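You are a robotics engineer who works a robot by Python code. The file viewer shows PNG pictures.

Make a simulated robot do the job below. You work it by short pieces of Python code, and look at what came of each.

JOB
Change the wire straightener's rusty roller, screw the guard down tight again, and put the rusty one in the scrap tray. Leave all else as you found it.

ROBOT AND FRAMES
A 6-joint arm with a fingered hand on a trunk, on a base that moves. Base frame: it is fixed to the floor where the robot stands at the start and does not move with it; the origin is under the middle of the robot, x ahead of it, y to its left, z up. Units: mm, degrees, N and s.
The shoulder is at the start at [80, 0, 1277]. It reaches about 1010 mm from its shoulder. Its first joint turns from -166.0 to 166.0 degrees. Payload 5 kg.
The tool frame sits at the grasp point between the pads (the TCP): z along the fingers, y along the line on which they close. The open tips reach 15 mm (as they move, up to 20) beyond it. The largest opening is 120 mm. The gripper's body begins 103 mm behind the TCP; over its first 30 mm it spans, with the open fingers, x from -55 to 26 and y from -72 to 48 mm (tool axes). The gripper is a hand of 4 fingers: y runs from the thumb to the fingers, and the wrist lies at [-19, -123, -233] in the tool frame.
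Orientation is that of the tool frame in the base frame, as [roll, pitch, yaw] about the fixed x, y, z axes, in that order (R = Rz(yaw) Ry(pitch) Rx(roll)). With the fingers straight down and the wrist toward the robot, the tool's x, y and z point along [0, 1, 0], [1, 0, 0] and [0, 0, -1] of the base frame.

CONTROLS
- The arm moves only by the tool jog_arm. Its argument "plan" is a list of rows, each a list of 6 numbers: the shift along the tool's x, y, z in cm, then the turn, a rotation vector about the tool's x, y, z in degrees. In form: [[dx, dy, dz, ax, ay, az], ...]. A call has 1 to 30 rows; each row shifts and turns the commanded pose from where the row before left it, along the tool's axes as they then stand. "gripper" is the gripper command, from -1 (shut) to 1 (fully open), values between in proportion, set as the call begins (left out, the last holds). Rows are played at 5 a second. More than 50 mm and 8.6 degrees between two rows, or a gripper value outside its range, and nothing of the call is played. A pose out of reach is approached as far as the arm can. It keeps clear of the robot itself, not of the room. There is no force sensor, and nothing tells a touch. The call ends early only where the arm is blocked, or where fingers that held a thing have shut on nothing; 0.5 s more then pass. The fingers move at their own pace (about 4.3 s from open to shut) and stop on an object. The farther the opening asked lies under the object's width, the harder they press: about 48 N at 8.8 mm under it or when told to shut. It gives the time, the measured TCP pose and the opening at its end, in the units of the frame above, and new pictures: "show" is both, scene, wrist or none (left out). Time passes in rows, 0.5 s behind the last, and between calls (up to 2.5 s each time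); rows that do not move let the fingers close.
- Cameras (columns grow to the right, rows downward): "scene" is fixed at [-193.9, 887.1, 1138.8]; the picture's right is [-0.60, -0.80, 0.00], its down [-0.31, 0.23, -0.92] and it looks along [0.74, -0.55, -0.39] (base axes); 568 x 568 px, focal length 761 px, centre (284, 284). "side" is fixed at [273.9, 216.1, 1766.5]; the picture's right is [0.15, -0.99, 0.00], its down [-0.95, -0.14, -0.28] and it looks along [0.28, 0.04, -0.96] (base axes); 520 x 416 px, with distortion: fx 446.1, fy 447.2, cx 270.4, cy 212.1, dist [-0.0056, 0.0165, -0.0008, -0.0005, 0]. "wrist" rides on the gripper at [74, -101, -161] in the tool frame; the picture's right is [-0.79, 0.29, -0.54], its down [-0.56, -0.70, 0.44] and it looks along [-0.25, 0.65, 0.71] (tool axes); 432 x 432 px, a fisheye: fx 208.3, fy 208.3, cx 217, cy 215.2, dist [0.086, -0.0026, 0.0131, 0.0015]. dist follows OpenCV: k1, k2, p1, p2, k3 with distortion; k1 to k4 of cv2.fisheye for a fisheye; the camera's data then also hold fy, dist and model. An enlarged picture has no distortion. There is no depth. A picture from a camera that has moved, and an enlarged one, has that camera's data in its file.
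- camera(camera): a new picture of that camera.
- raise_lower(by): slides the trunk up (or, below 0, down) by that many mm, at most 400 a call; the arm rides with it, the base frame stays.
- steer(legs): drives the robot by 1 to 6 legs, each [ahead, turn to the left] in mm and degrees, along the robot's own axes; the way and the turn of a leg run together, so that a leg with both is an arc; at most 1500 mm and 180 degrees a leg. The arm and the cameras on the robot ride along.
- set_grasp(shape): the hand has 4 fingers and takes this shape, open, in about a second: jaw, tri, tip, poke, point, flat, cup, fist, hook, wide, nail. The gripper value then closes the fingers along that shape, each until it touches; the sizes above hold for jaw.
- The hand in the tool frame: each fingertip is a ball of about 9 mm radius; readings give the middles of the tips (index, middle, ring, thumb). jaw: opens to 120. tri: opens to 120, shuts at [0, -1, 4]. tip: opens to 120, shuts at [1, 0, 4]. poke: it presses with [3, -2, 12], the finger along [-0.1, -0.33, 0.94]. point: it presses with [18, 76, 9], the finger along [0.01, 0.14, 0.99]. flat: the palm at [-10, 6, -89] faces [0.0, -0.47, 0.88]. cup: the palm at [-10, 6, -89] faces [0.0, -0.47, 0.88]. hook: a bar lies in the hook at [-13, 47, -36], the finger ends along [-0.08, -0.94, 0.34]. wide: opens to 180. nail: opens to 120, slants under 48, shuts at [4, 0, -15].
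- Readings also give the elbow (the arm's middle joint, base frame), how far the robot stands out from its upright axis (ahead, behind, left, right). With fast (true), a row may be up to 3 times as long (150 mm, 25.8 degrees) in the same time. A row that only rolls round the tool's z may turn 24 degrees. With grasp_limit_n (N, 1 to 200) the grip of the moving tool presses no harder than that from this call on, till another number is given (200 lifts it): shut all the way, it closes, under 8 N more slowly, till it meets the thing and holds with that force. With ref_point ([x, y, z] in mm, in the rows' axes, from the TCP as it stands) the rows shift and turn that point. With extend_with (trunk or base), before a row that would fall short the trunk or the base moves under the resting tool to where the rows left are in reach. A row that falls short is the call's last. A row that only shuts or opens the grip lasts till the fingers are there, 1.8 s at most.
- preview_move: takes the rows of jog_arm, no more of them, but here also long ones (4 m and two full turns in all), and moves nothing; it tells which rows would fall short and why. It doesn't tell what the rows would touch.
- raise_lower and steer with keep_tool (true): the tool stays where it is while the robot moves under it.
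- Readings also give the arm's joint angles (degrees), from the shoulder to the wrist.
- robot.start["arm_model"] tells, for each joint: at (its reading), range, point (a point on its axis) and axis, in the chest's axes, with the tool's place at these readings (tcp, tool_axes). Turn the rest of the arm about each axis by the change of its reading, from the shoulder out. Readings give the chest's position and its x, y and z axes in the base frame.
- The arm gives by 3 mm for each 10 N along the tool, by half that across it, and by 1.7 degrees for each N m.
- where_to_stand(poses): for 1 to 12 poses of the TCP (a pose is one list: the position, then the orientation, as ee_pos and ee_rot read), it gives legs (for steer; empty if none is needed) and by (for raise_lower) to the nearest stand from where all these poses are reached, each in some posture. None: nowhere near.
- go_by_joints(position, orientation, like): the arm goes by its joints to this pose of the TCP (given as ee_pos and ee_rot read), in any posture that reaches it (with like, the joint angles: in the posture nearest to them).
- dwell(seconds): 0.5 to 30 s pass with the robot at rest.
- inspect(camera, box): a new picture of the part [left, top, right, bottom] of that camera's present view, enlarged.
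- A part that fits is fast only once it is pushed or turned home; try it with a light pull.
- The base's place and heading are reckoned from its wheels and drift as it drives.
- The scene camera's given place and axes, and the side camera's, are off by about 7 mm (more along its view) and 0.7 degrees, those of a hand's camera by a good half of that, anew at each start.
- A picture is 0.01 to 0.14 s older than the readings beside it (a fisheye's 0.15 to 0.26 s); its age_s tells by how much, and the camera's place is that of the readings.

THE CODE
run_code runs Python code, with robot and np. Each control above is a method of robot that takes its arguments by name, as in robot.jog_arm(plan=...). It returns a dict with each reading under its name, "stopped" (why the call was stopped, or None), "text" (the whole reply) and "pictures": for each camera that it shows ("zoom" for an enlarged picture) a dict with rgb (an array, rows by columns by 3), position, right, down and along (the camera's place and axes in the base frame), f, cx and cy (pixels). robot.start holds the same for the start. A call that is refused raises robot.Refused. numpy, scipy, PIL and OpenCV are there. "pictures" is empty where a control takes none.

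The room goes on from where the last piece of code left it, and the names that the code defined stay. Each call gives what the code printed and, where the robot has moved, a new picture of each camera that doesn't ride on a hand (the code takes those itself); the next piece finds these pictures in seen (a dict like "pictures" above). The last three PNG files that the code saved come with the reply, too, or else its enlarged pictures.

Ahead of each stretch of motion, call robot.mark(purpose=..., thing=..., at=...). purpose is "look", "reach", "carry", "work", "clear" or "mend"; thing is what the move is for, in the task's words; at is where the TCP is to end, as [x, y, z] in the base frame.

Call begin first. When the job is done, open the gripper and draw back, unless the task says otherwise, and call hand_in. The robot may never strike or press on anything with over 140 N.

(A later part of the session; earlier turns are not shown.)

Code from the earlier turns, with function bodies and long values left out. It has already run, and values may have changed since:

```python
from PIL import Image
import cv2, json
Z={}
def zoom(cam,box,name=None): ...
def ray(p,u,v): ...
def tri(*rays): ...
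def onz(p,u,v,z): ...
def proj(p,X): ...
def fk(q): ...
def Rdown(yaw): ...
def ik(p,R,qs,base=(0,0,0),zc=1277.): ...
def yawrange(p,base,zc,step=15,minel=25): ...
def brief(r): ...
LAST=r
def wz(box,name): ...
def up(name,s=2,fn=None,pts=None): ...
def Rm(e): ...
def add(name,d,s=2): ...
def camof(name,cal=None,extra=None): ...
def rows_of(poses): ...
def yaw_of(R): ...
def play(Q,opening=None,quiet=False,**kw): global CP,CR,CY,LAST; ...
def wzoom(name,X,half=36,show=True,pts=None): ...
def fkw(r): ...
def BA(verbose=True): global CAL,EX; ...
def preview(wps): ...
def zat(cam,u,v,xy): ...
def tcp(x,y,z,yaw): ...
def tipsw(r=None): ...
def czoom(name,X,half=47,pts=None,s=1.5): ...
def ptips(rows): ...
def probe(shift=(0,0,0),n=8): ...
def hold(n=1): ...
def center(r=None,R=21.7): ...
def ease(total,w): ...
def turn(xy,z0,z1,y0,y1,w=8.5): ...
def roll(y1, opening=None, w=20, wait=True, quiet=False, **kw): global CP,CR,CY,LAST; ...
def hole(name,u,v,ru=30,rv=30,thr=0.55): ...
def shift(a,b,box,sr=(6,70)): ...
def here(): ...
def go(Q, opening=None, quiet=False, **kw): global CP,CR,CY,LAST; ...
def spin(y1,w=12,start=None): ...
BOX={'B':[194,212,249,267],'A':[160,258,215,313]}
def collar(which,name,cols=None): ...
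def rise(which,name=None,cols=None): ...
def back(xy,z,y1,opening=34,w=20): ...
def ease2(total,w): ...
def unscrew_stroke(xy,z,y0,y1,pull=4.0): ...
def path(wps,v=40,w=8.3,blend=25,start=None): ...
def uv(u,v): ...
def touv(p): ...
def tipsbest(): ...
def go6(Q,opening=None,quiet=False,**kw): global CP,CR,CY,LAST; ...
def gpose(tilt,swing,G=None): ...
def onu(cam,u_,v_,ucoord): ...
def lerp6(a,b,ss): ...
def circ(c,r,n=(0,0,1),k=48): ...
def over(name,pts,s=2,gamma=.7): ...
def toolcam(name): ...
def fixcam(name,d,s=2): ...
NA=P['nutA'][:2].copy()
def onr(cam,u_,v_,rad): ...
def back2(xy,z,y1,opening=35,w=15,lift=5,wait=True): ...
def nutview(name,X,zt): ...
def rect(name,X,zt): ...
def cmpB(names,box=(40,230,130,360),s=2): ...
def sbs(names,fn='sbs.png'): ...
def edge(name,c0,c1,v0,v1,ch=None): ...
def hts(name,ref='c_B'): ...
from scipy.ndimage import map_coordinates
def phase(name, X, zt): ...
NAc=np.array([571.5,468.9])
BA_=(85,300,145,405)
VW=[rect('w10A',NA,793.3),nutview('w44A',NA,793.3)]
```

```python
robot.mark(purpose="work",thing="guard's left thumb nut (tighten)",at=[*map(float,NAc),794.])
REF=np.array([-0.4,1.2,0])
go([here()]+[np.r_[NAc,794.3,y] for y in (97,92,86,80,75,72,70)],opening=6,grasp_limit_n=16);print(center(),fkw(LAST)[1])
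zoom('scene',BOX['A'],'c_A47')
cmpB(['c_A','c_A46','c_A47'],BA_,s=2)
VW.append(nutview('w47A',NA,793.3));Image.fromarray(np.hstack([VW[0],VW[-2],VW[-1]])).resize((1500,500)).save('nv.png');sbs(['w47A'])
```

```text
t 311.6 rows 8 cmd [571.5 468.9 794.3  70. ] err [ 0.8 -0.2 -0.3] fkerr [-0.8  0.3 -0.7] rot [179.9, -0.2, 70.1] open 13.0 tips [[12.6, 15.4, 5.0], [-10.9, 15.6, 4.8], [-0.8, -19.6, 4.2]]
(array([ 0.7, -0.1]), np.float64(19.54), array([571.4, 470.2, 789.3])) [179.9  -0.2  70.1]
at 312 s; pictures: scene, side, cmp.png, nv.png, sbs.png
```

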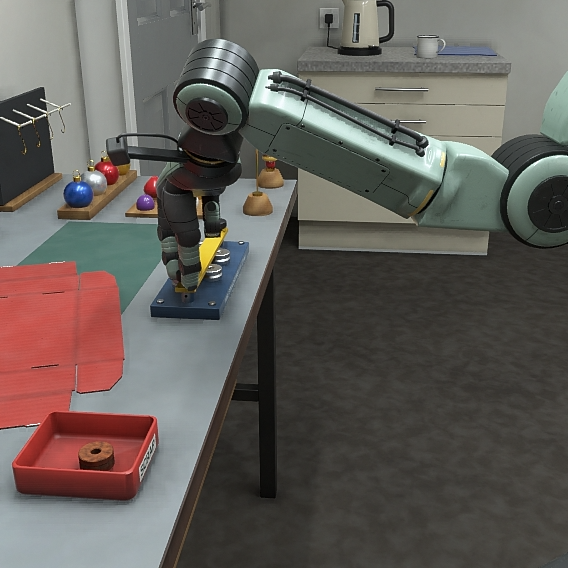

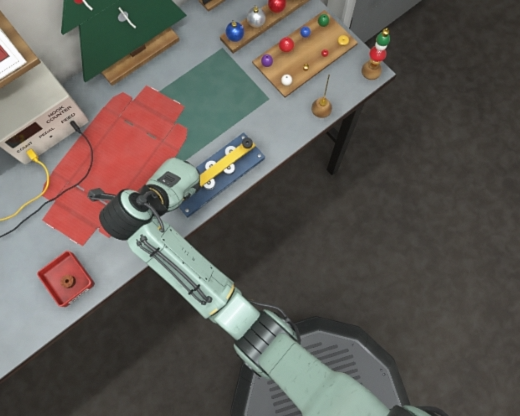

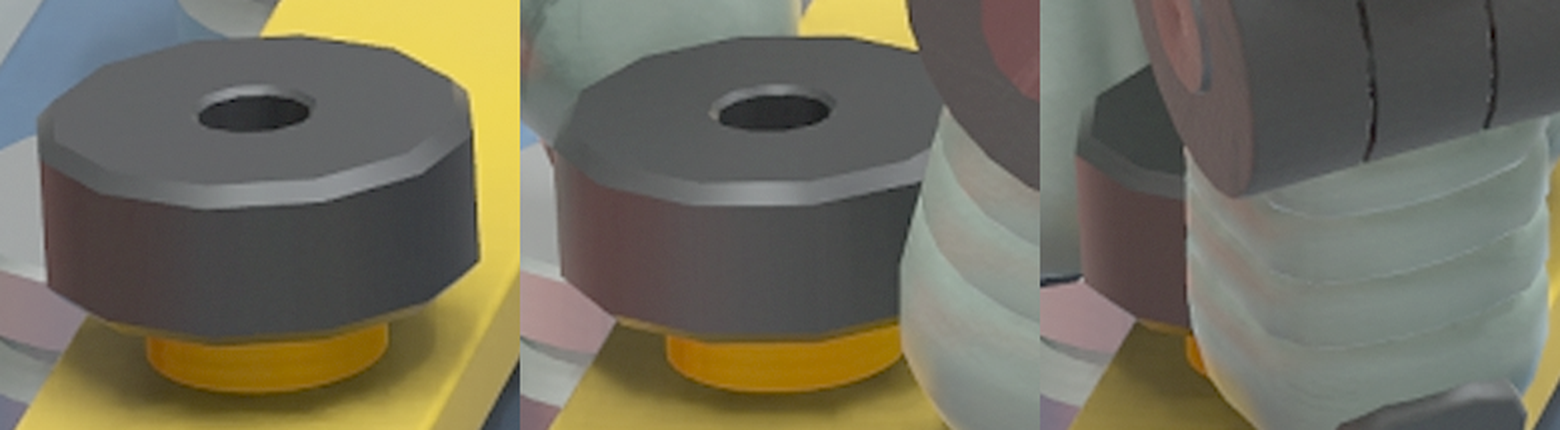

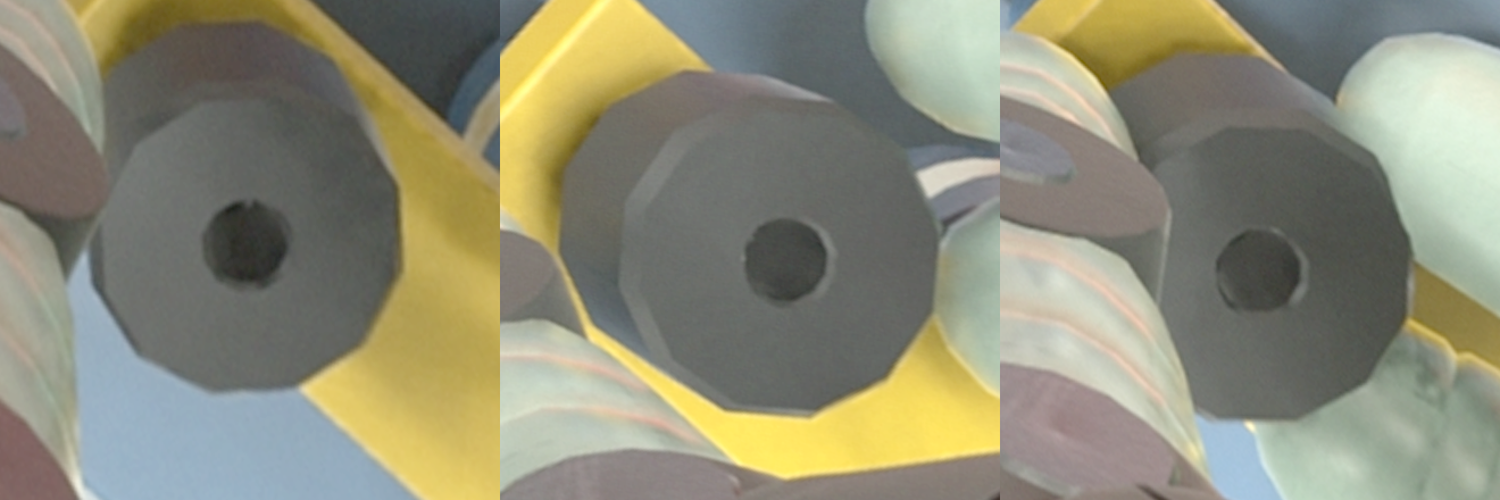

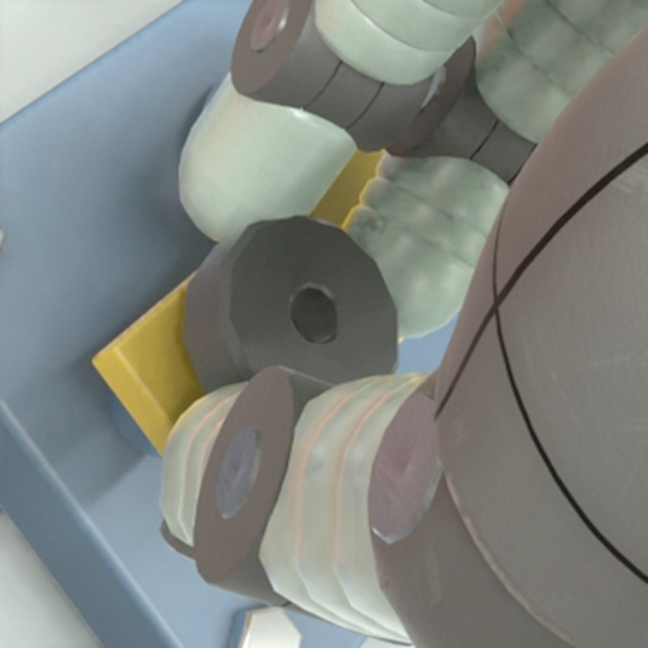

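```python
go([np.r_[NAc,794.3,y] for y in (67,63,59,55,52,50,48)],opening=6,grasp_limit_n=26);print(center(),fkw(LAST)[1],LAST["joints allow a turn about the tool's z of"],LAST['joint angles'])
VW.append(nutview('w48A',NA,793.3));Image.fromarray(np.hstack([VW[0],VW[-2],VW[-1]])).resize((1500,500)).save('nv.png');sbs(['w47A','w48A'])
```

```text
t 313.2 rows 7 cmd [571.5 468.9 794.3  48. ] err [ 1.8  1.2 -0.9] fkerr [ 1.   1.8 -0.2] rot [179.9, -0.2, 48.7] open 12.2 tips [[13.0, 12.5, 5.2], [-11.5, 17.2, 5.1], [-3.1, -18.6, 2.7]]
(array([-2. ,  0.5]), np.float64(19.18), array([571.8, 469.3, 789.1])) [179.7  -0.1  48.8] [0.0, -200.0] [-33.2, 30.4, 0.0, 79.7, -39.9, -111.2, 84.6]
at 313 s; pictures: scene, side, nv.png, sbs.png
```

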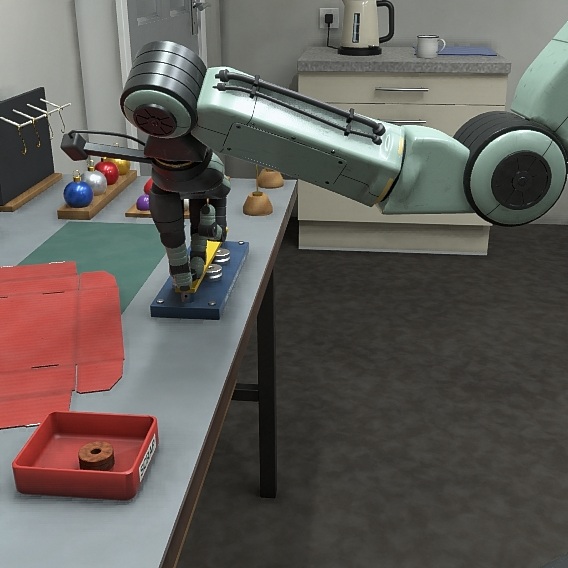

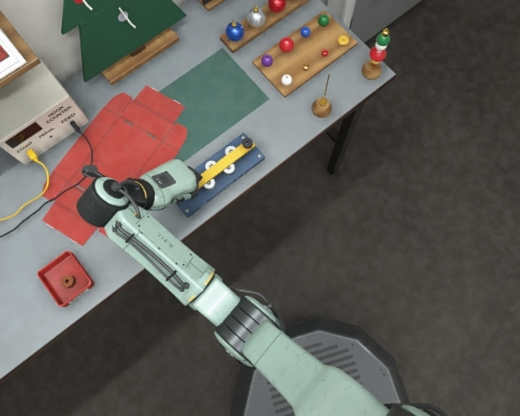

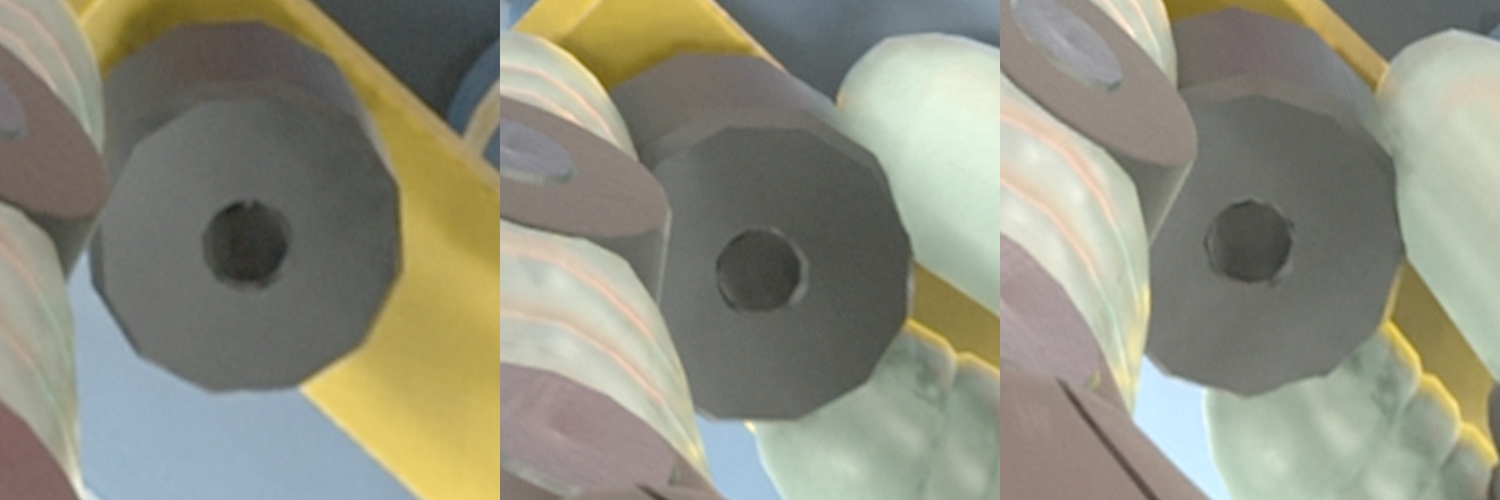

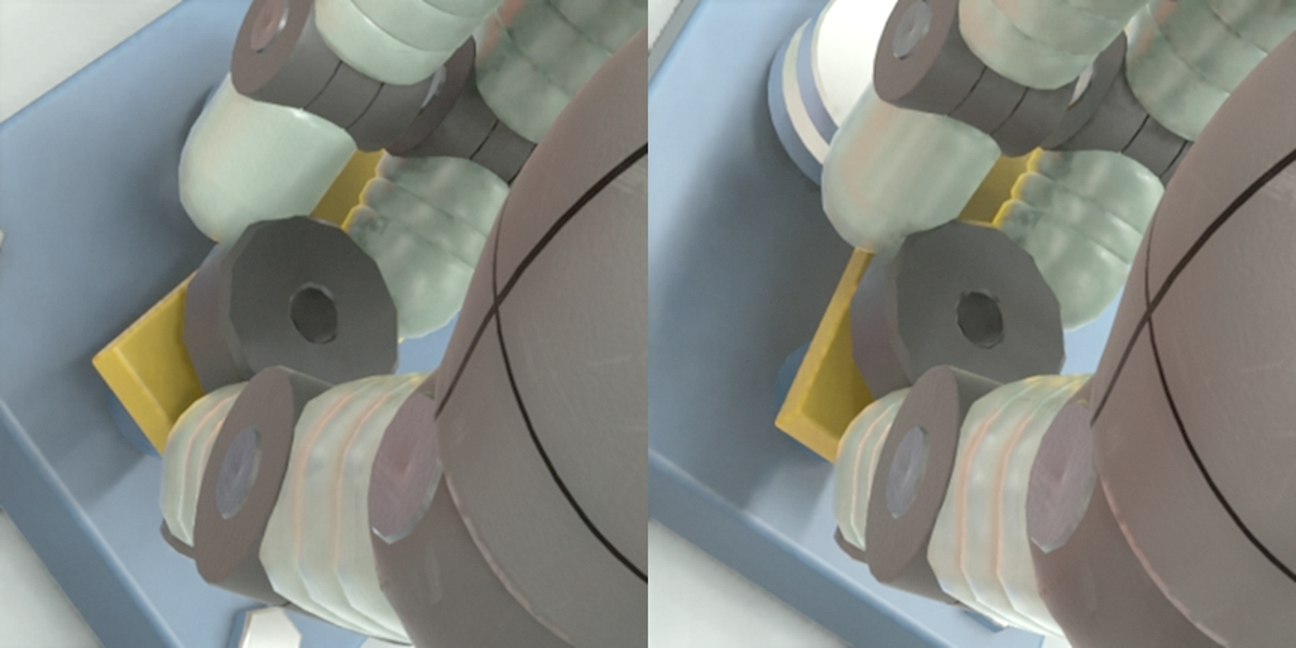

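```python
print(preview([[*NAc,794.3,y] for y in (45,42,40,38,36,34,32)]))
```

```text
every row is in reach
fingertips at the last pose, as now bent (base frame): [[590.0, 465.0, 788.0], [572.0, 448.0, 788.0], [541.0, 455.0, 871.0], [559.0, 483.0, 790.0]]
at 313 s; pictures: scene, side
```

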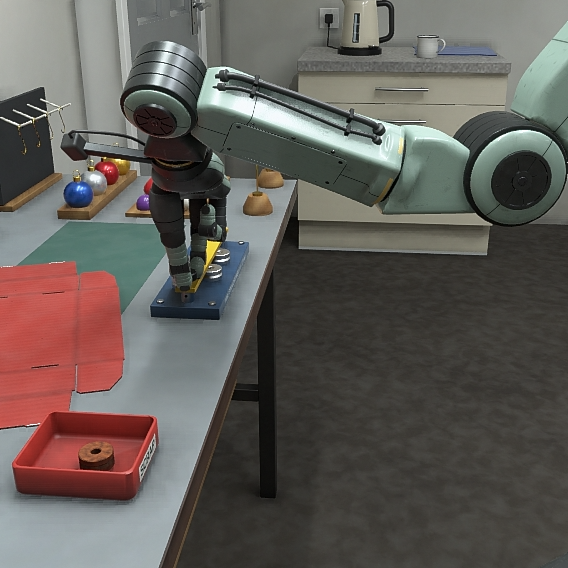

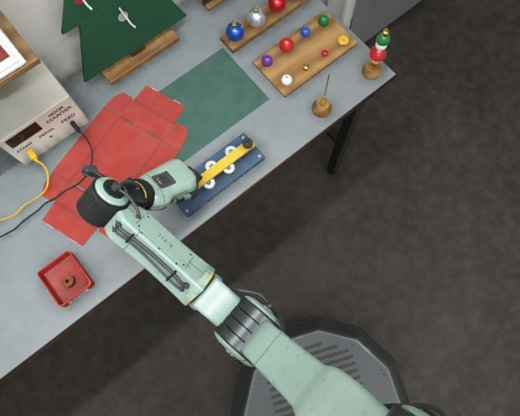

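```python
go([np.r_[NAc,794.1,y] for y in (45.5,43,40.7,39)]);print(center(),fkw(LAST)[1],LAST['joint angles'],LAST['chest position'])
VW.append(nutview('w49A',NA,793.3));Image.fromarray(np.hstack([VW[-3],VW[-2],VW[-1]])).resize((1500,500)).save('nv.png');sbs(['w48A','w49A'])
zoom('scene',BOX['A'],'c_A49');cmpB(['c_A','c_A46','c_A49'],BA_,s=2)
```

```text
t 314.3 rows 4 cmd [571.5 468.9 794.1  39. ] err [ 2.6  3.5 -1.4] fkerr [2.4 3.9 0.5] rot [180.0, -0.4, 40.0] open 12.2 tips [[12.5, 11.9, 5.3], [-12.6, 18.2, 5.4], [-1.6, -17.7, 3.2]]
(array([-3.5,  1.4]), np.float64(19.15), array([571.9, 470.3, 788. ])) [180.   -0.4  40.1] [-33.0, 33.5, 0.0, 74.5, -39.2, -114.5, 93.0] [89.2, 20.9, 1278.0]
at 314 s; pictures: scene, side, nv.png, sbs.png, cmp.png
```

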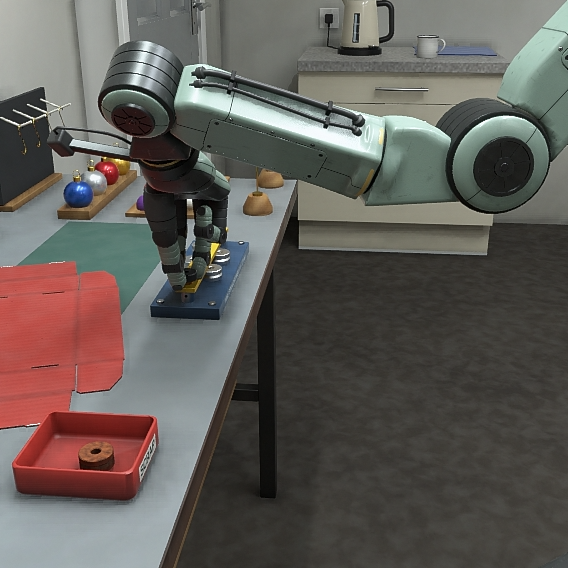

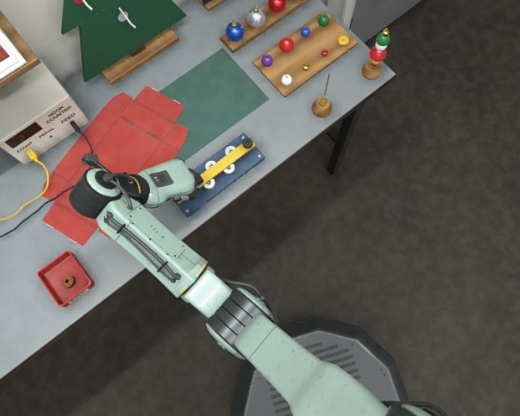

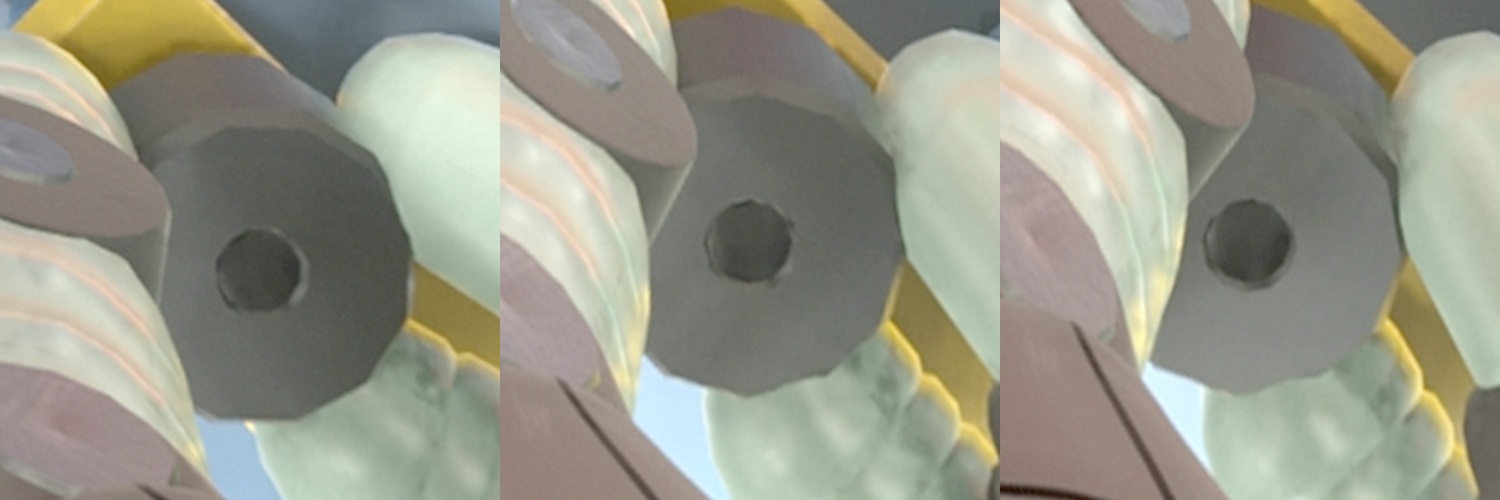

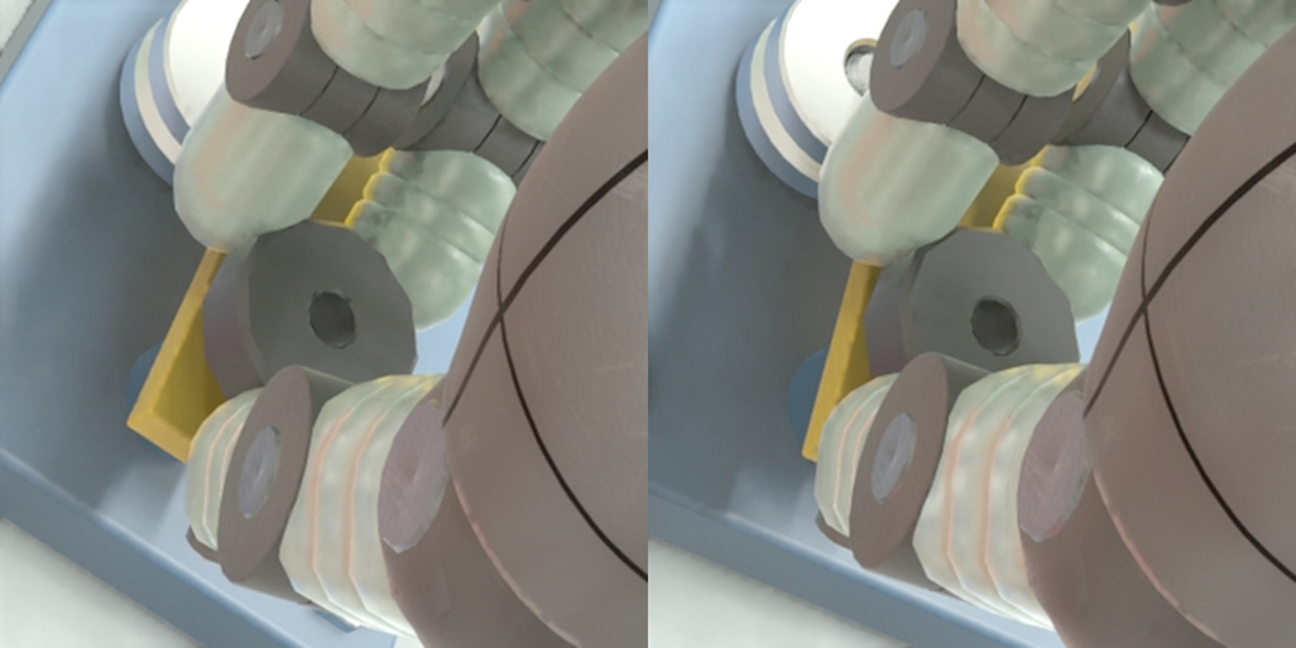

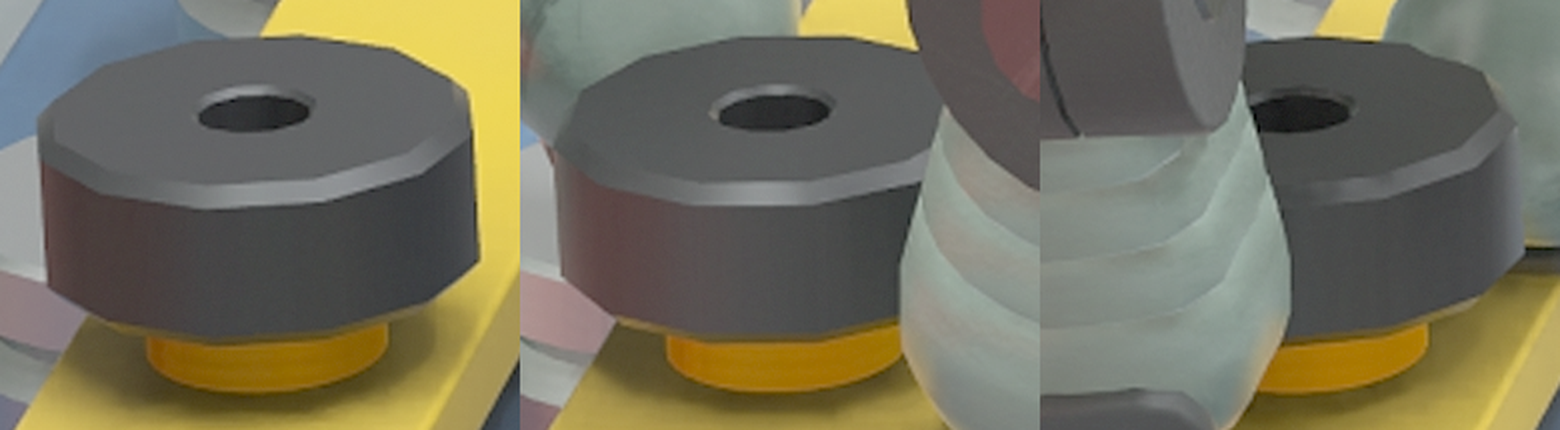

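```python
def vshift(a,b,box,ch):
    def g(n):
        im=Z[n]['rgb'].astype(np.float32)+5
        x=im[...,1]/im[...,0] if ch=='hue' else (im[...,0]-im[...,2]) if ch=='rb' else im.mean(2)
        return np.gradient(cv2.GaussianBlur(x,(0,0),1.2),axis=0)
    A,B=g(a),g(b);l,t,r,bt=box;yy,xx=np.mgrid[t:bt,l:r];best=[]
    ds=np.arange(-3,3,.02);c=[np.corrcoef(A[t:bt,l:r].ravel(),map_coordinates(B[t-8:bt+8,l:r],[yy-t+8-d,xx-l],order=3).ravel())[0,1] for d in ds]
    return ds[int(np.argmax(c))],max(c)
for n in ('c_A44','c_A45','c_A46','c_A49'):
    print(n,[(round(float(d/7.9),3),round(float(c),2)) for d,c in (vshift('c_A',n,(285,262,328,288),'rb'),vshift('c_A',n,(285,262,328,288),'hue'),vshift('c_A',n,(285,240,328,262),'rb'),vshift('c_A',n,(272,143,298,158),'g'))])
for n in ('c_B32','c_B34','c_B36','c_B37','c_B38','c_B42'):
    print(n,[(round(float(d/6.8),3),round(float(c),2)) for d,c in (vshift('c_B',n,(212,194,255,213),'rb'),vshift('c_B',n,(212,194,255,213),'hue'),vshift('c_B',n,(212,172,255,190),'rb'),vshift('c_B',n,(228,91,256,103),'g'))])
```

```text
c_A44 [(0.081, 0.99), (0.058, 0.97), (0.18, 0.98), (0.175, 0.99)]
c_A45 [(-0.018, 0.96), (0.003, 0.98), (-0.033, 0.98), (-0.38, 0.16)]
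c_A46 [(0.02, 0.98), (0.015, 0.97), (0.046, 0.96), (0.043, 0.99)]
c_A49 [(-0.033, 0.97), (-0.03, 0.98), (-0.051, 0.97), (-0.066, 0.99)]
c_B32 [(0.138, 0.99), (0.088, 0.97), (0.218, 0.98), (0.209, 0.99)]
c_B34 [(0.029, 0.98), (0.044, 0.97), (0.032, 0.95), (0.032, 0.99)]
c_B36 [(0.035, 0.99), (0.032, 0.97), (0.115, 0.96), (0.106, 0.98)]
c_B37 [(0.009, 0.99), (0.038, 0.98), (0.009, 0.96), (0.015, 0.98)]
c_B38 [(-0.003, 0.99), (-0.044, 0.97), (-0.015, 0.96), (-0.041, 0.99)]
c_B42 [(-0.024, 0.98), (0.026, 0.97), (-0.059, 0.96), (-0.021, 0.99)]
at 314 s; pictures: none, as the robot has not moved
```

```python
REF=np.array([0.0,1.2,0]);NAc=np.array([571.5,469.2])
back2(NAc,794.6,80,opening=33,lift=3,w=10)
VW.append(nutview('w50A',NA,793.3))
go([here()]+[np.r_[NAc,794.5,y] for y in (77,73,69,65,62,59,57)],opening=6,grasp_limit_n=27);print(center(),fkw(LAST)[1])
VW.append(nutview('w51A',NA,793.3));Image.fromarray(np.hstack([VW[-3],VW[-2],VW[-1]])).resize((1500,500)).save('nv.png');sbs(['w50A','w51A'])
```

```text
back err [ 1.  -0.3  0.3]
t 320.6 rows 8 cmd [571.5 469.2 794.5  57. ] err [-0.6  0.3 -1.3] fkerr [-1.1  0.1 -1.6] rot [180.0, -0.3, 57.6] open 17.0 tips [[12.0, 16.0, 3.1], [-11.3, 18.1, 4.0], [-2.9, -17.7, 2.0]]
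(array([-1. ,  1.6]), np.float64(19.41), array([570.7, 468.5, 790.2])) [179.9  -0.2  57.6]
at 321 s; pictures: scene, side, nv.png, sbs.png
```

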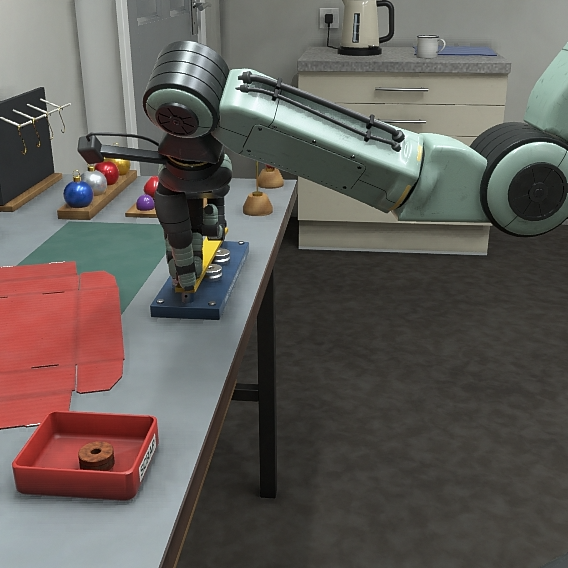

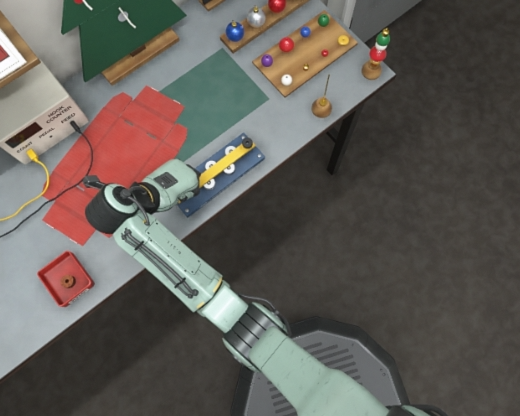

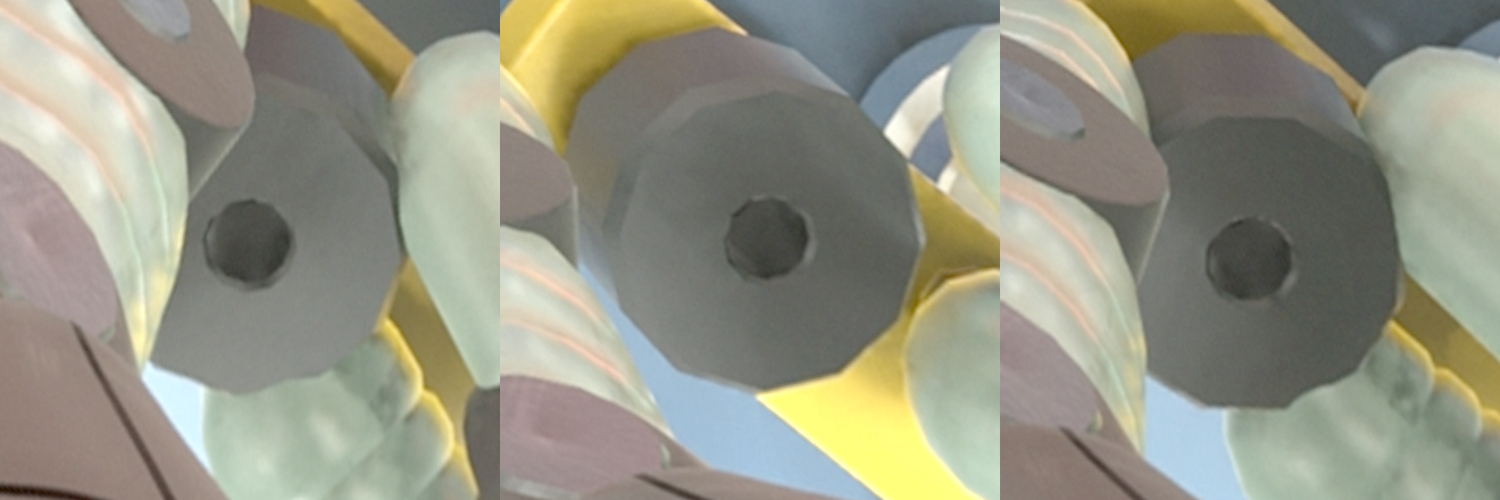

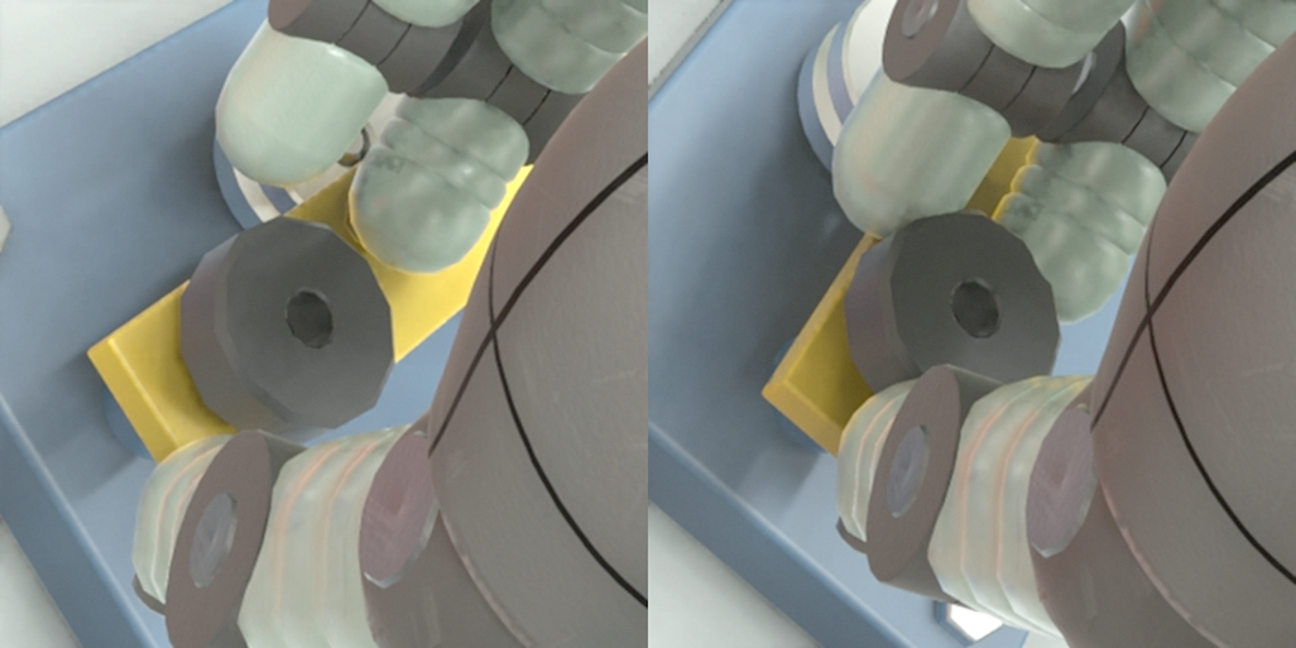

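```python
go([np.r_[NAc,794.8,y] for y in (54,50.5,47,44,42)]);print(center(),fkw(LAST)[1])
VW.append(nutview('w52A',NA,793.3));Image.fromarray(np.hstack([VW[-3],VW[-2],VW[-1]])).resize((1500,500)).save('nv.png');sbs(['w51A','w52A'])
zoom('scene',BOX['A'],'c_A52');cmpB(['c_A','c_A49','c_A52'],(85,330,145,445),s=1.7)
for n in ('c_A49','c_A52'):
    print(n,[(round(float(d/7.9),3),round(float(c),2)) for d,c in (vshift('c_A',n,(295,240,328,262),'rb'),vshift('c_A',n,(282,143,300,158),'g'))])
```

```text
t 322.0 rows 5 cmd [571.5 469.2 794.8  42. ] err [-0.7 -0.1 -1.4] fkerr [-0.8 -0.3 -0.9] rot [179.9, 0.1, 42.7] open 16.7 tips [[11.2, 15.6, 3.9], [-11.0, 16.8, 3.9], [-1.9, -18.2, 3.0]]
(array([-0.7,  0.8]), np.float64(19.02), array([570. , 468.9, 789.8])) [179.9  -0.1  42.6]
c_A49 [(-0.061, 0.96), (-0.073, 0.99)]
c_A52 [(-0.278, 0.45), (-0.38, 0.27)]
at 322 s; pictures: scene, side, nv.png, sbs.png, cmp.png
```

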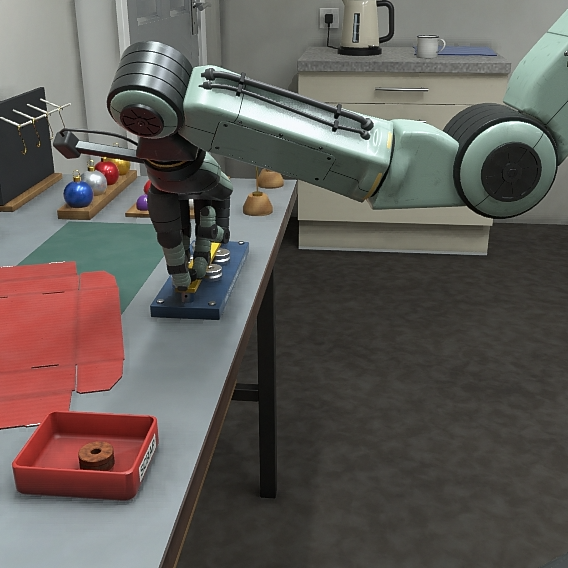

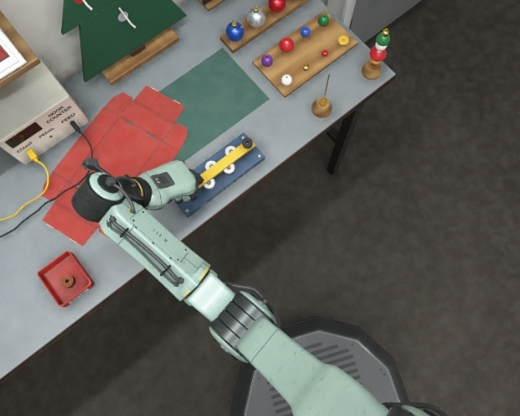

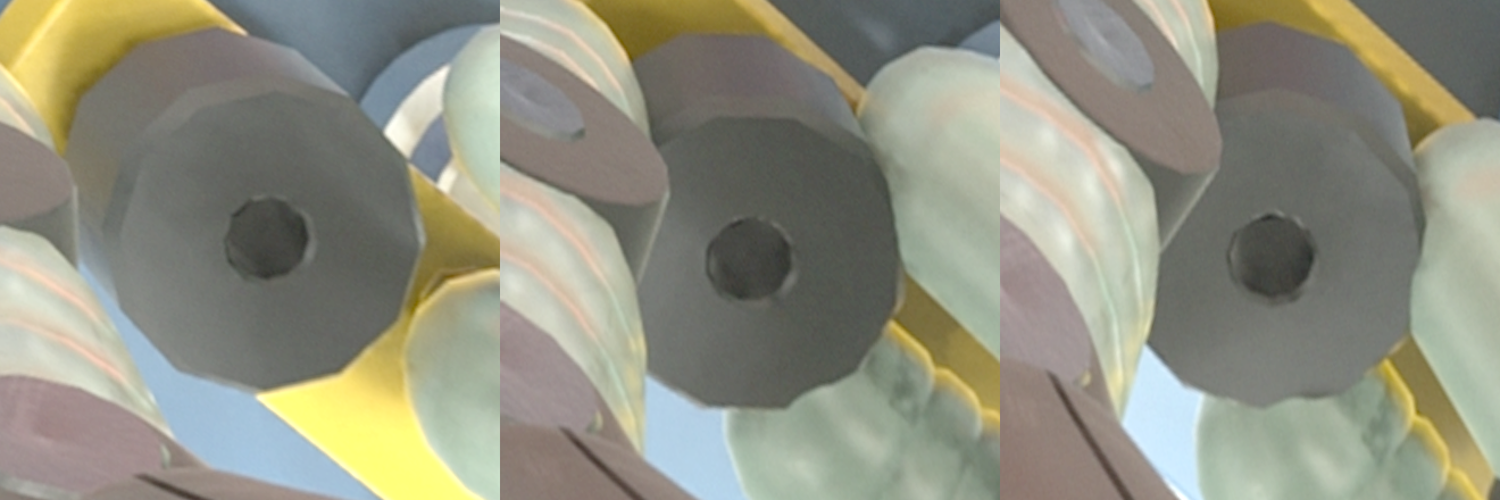

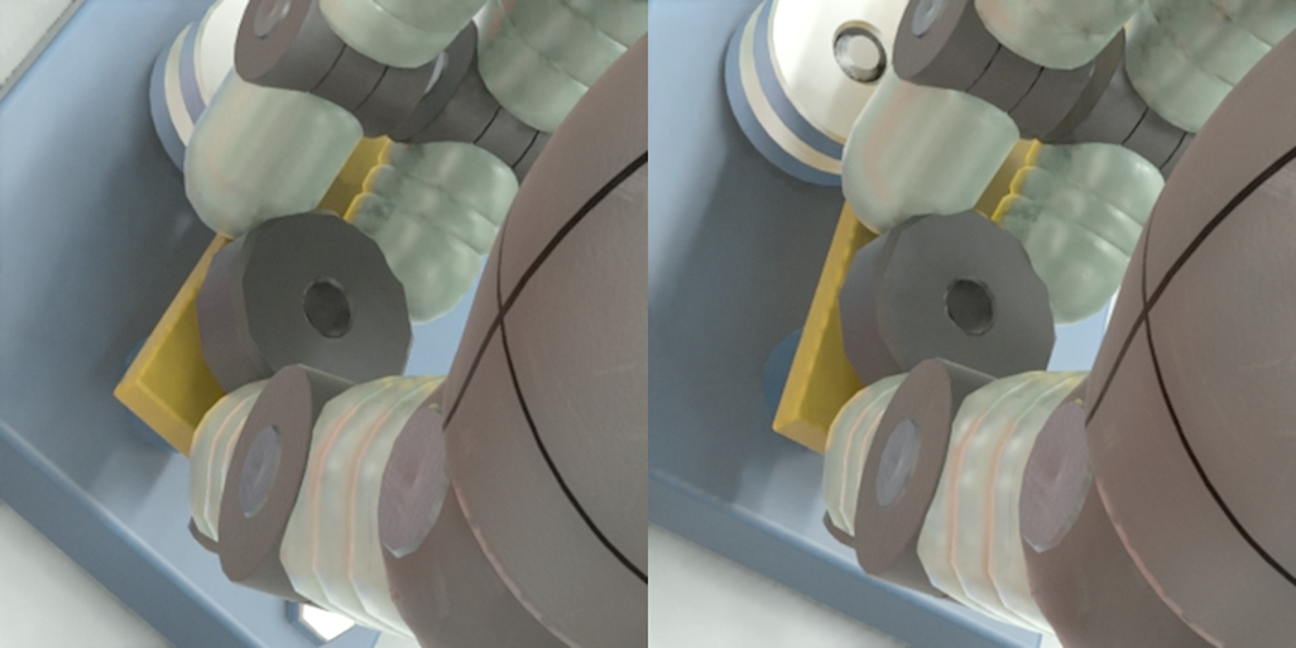

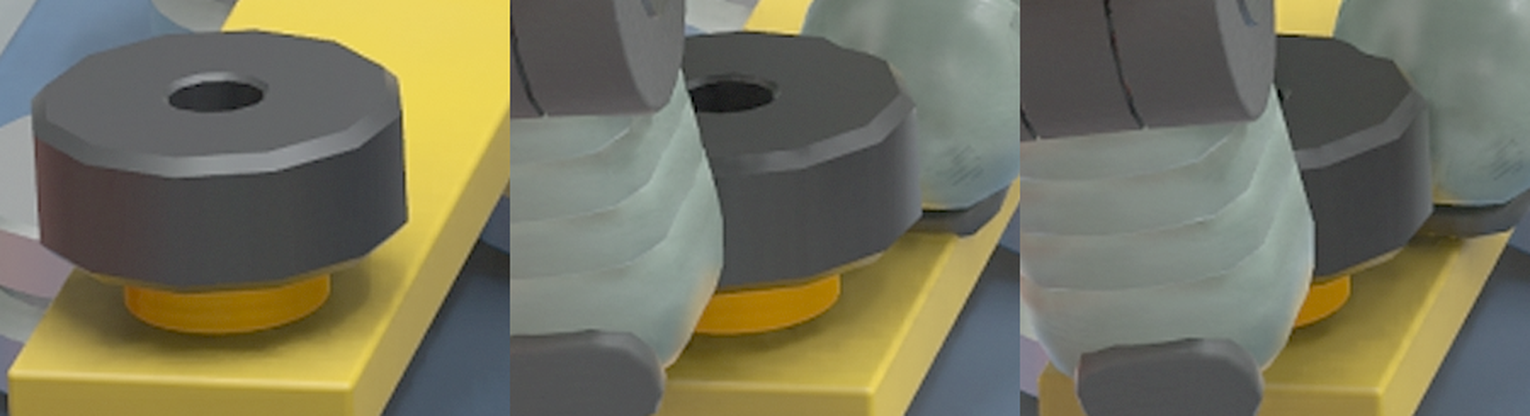

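```python
REF=np.array([-0.2,1.2,0]);NAc=np.array([571.3,469.1])
back2(NAc,794.6,160,opening=34,lift=5)
VW.append(nutview('w53A',NA,793.2));Image.fromarray(np.hstack([VW[0],VW[-2],VW[-1]])).resize((1500,500)).save('nv.png')
zoom('scene',BOX['A'],'c_A53');cmpB(['c_A','c_A53'],(85,400,125,425),s=2.3)
def hA_(n): return [(round(float(d/7.9),3),round(float(c),2)) for d,c in (vshift('c_A',n,(245,240,315,262),'rb'),vshift('c_A',n,(255,143,292,158),'g'),vshift('c_A',n,(255,119,292,136),'g'),vshift('c_A',n,(230,343,335,362),'rb'))]
for n in ('c_A44','c_A46','c_A53'): print(n,hA_(n))
```

```text
back err [ 0.5 -0.1 -1. ]
c_A44 [(0.185, 0.99), (0.175, 0.99), (0.17, 0.99), (-0.314, 0.99)]
c_A46 [(0.068, 0.96), (0.048, 0.99), (0.048, 0.97), (-0.22, 1.0)]
c_A53 [(-0.008, 0.96), (-0.033, 0.99), (-0.033, 0.98), (-0.258, 1.0)]
at 326 s; pictures: scene, side, nv.png, cmp.png
```

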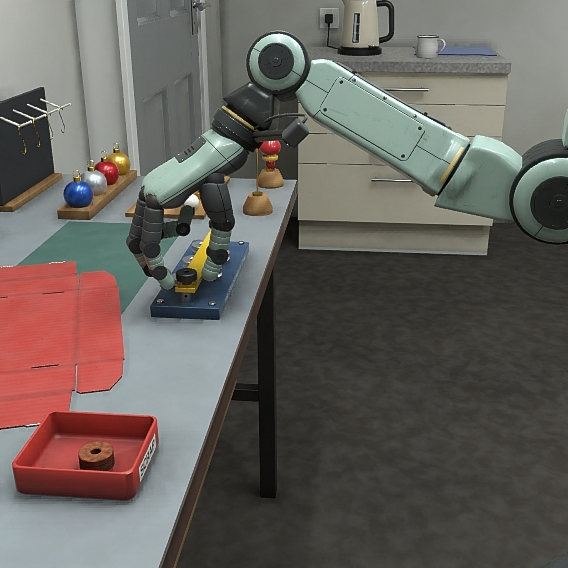

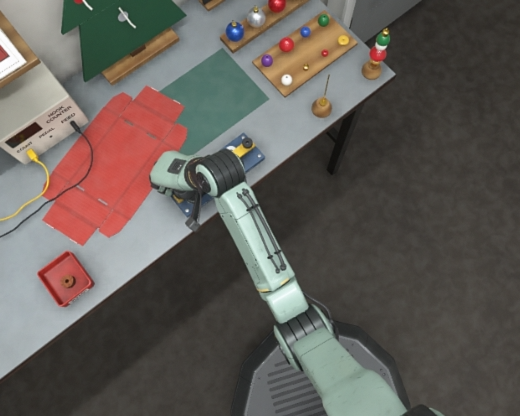

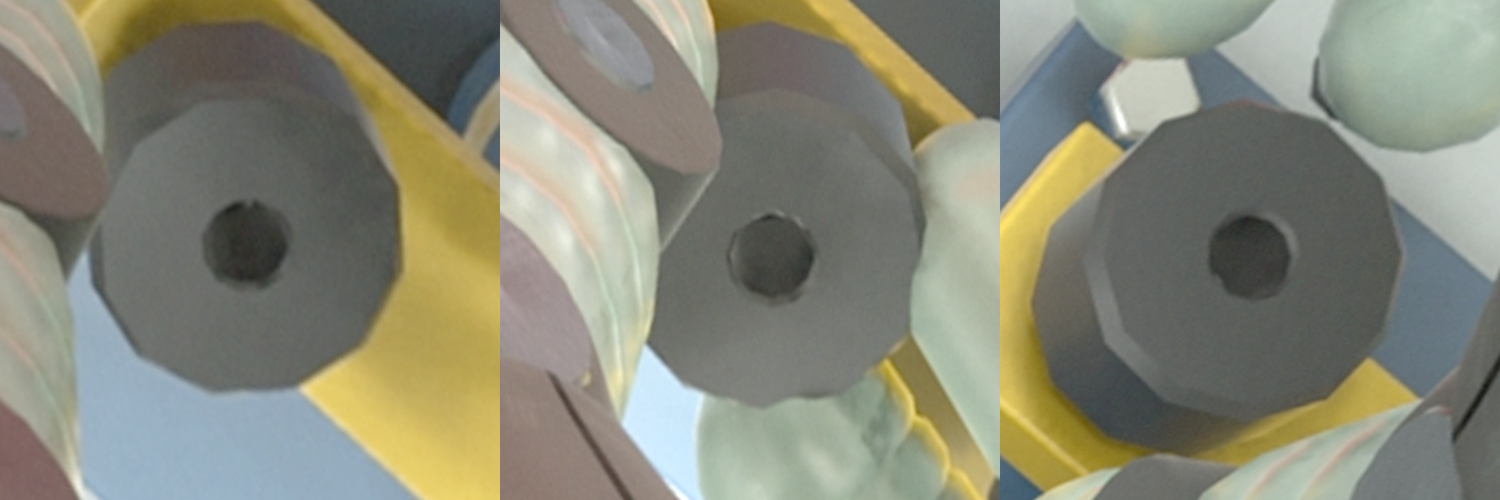

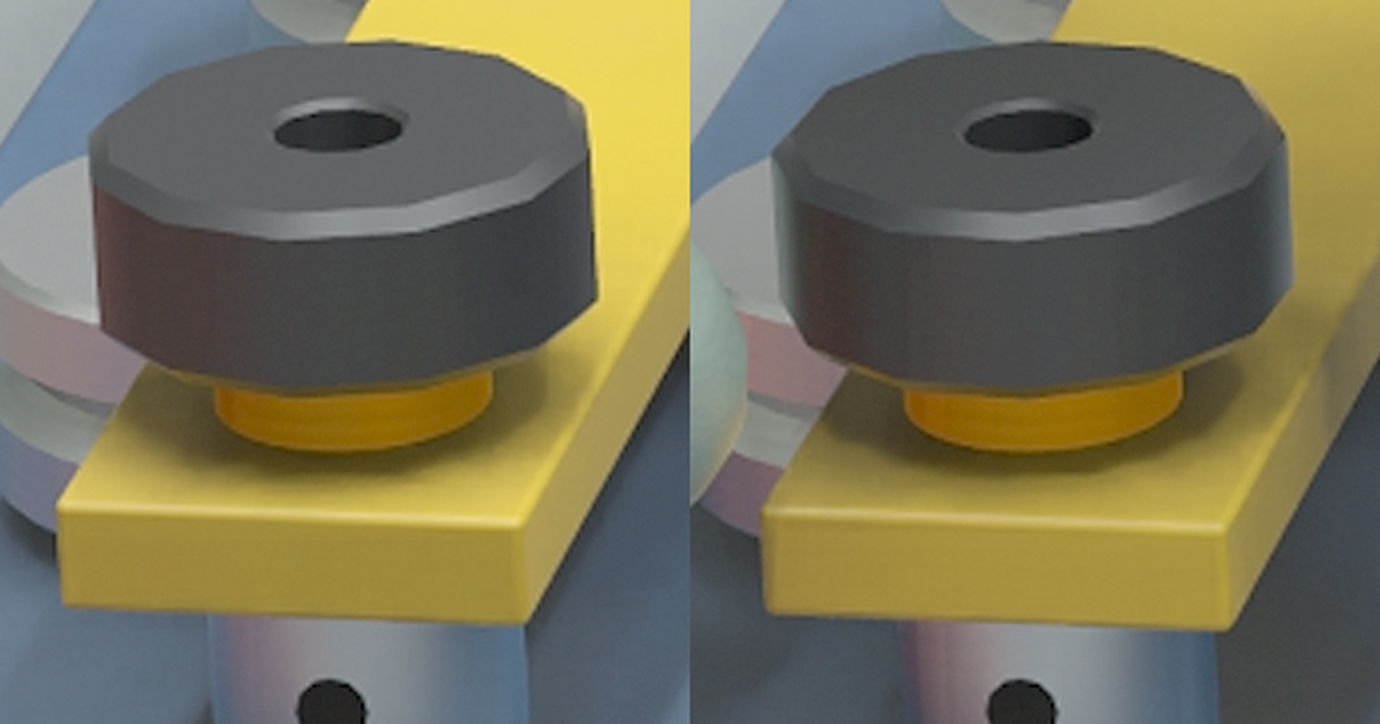

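```python
go([here()],opening=6,grasp_limit_n=25);print(center(),fkw(LAST)[1])
VW.append(nutview('w54A',NA,793.2));zoom('scene',BOX['A'],'c_A54');print(hA_('c_A54'))
assert abs(LAST['fingertips'][3][0])<5
go([np.r_[NAc,794.6,y] for y in (157,153,150)]);print(center(),fkw(LAST)[1])
VW.append(nutview('w55A',NA,793.2));zoom('scene',BOX['A'],'c_A55');print(hA_('c_A55'))
go([np.r_[NAc,794.6,y] for y in (147,143,140)]);print(center(),fkw(LAST)[1])
VW.append(nutview('w56A',NA,793.2));zoom('scene',BOX['A'],'c_A56');print(hA_('c_A56'))
Image.fromarray(np.hstack(VW[-4:])).resize((1600,400)).save('nv.png');cmpB(['c_A53','c_A54','c_A55','c_A56'],BA_,s=1.5);sbs(['w54A','w56A'])
```

```text
t 326.9 rows 1 cmd [571.3 469.1 794.6 160. ] err [-0.2  0.2 -1.4] fkerr [-0.1 -0.5 -2.4] rot [179.7, -0.2, 160.3] open 13.8 tips [[11.7, 15.4, 4.4], [-12.3, 15.7, 4.3], [0.1, -17.2, 3.0]]
(array([-0.5,  1.4]), np.float64(18.58), array([571.4, 469.4, 789.3])) [179.7  -0.2 160.3]
[(-0.089, 0.95), (-0.109, 0.99), (-0.114, 0.98), (-0.301, 0.99)]
t 328.1 rows 3 cmd [571.3 469.1 794.6 150. ] err [-1.2 -0.9 -2.5] fkerr [-1.   0.3 -1.7] rot [179.9, -0.2, 150.2] open 13.2 tips [[12.5, 14.7, 5.3], [-10.9, 17.1, 5.1], [-1.4, -17.9, 2.2]]
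(array([-0.7,  1.1]), np.float64(18.99), array([570.4, 467.9, 787.9])) [179.9  -0.2 150.4]
[(-0.094, 0.95), (-0.109, 0.99), (-0.114, 0.97), (-0.301, 1.0)]
t 328.9 rows 3 cmd [571.3 469.1 794.6 140. ] err [-0.9 -0.7 -2.6] fkerr [ 1.   0.9 -2.3] rot [179.9, -0.1, 140.5] open 13.4 tips [[12.5, 14.7, 5.3], [-10.9, 17.1, 5.1], [-1.1, -18.8, 2.7]]
(array([-0.8,  0.6]), np.float64(19.38), array([570.5, 467.6, 787.6])) [179.9  -0.1 140.5]
[(-0.147, 0.99), (-0.142, 0.99), (-0.152, 0.97), (-0.334, 1.0)]
at 329 s; pictures: scene, side, nv.png, cmp.png, sbs.png
```

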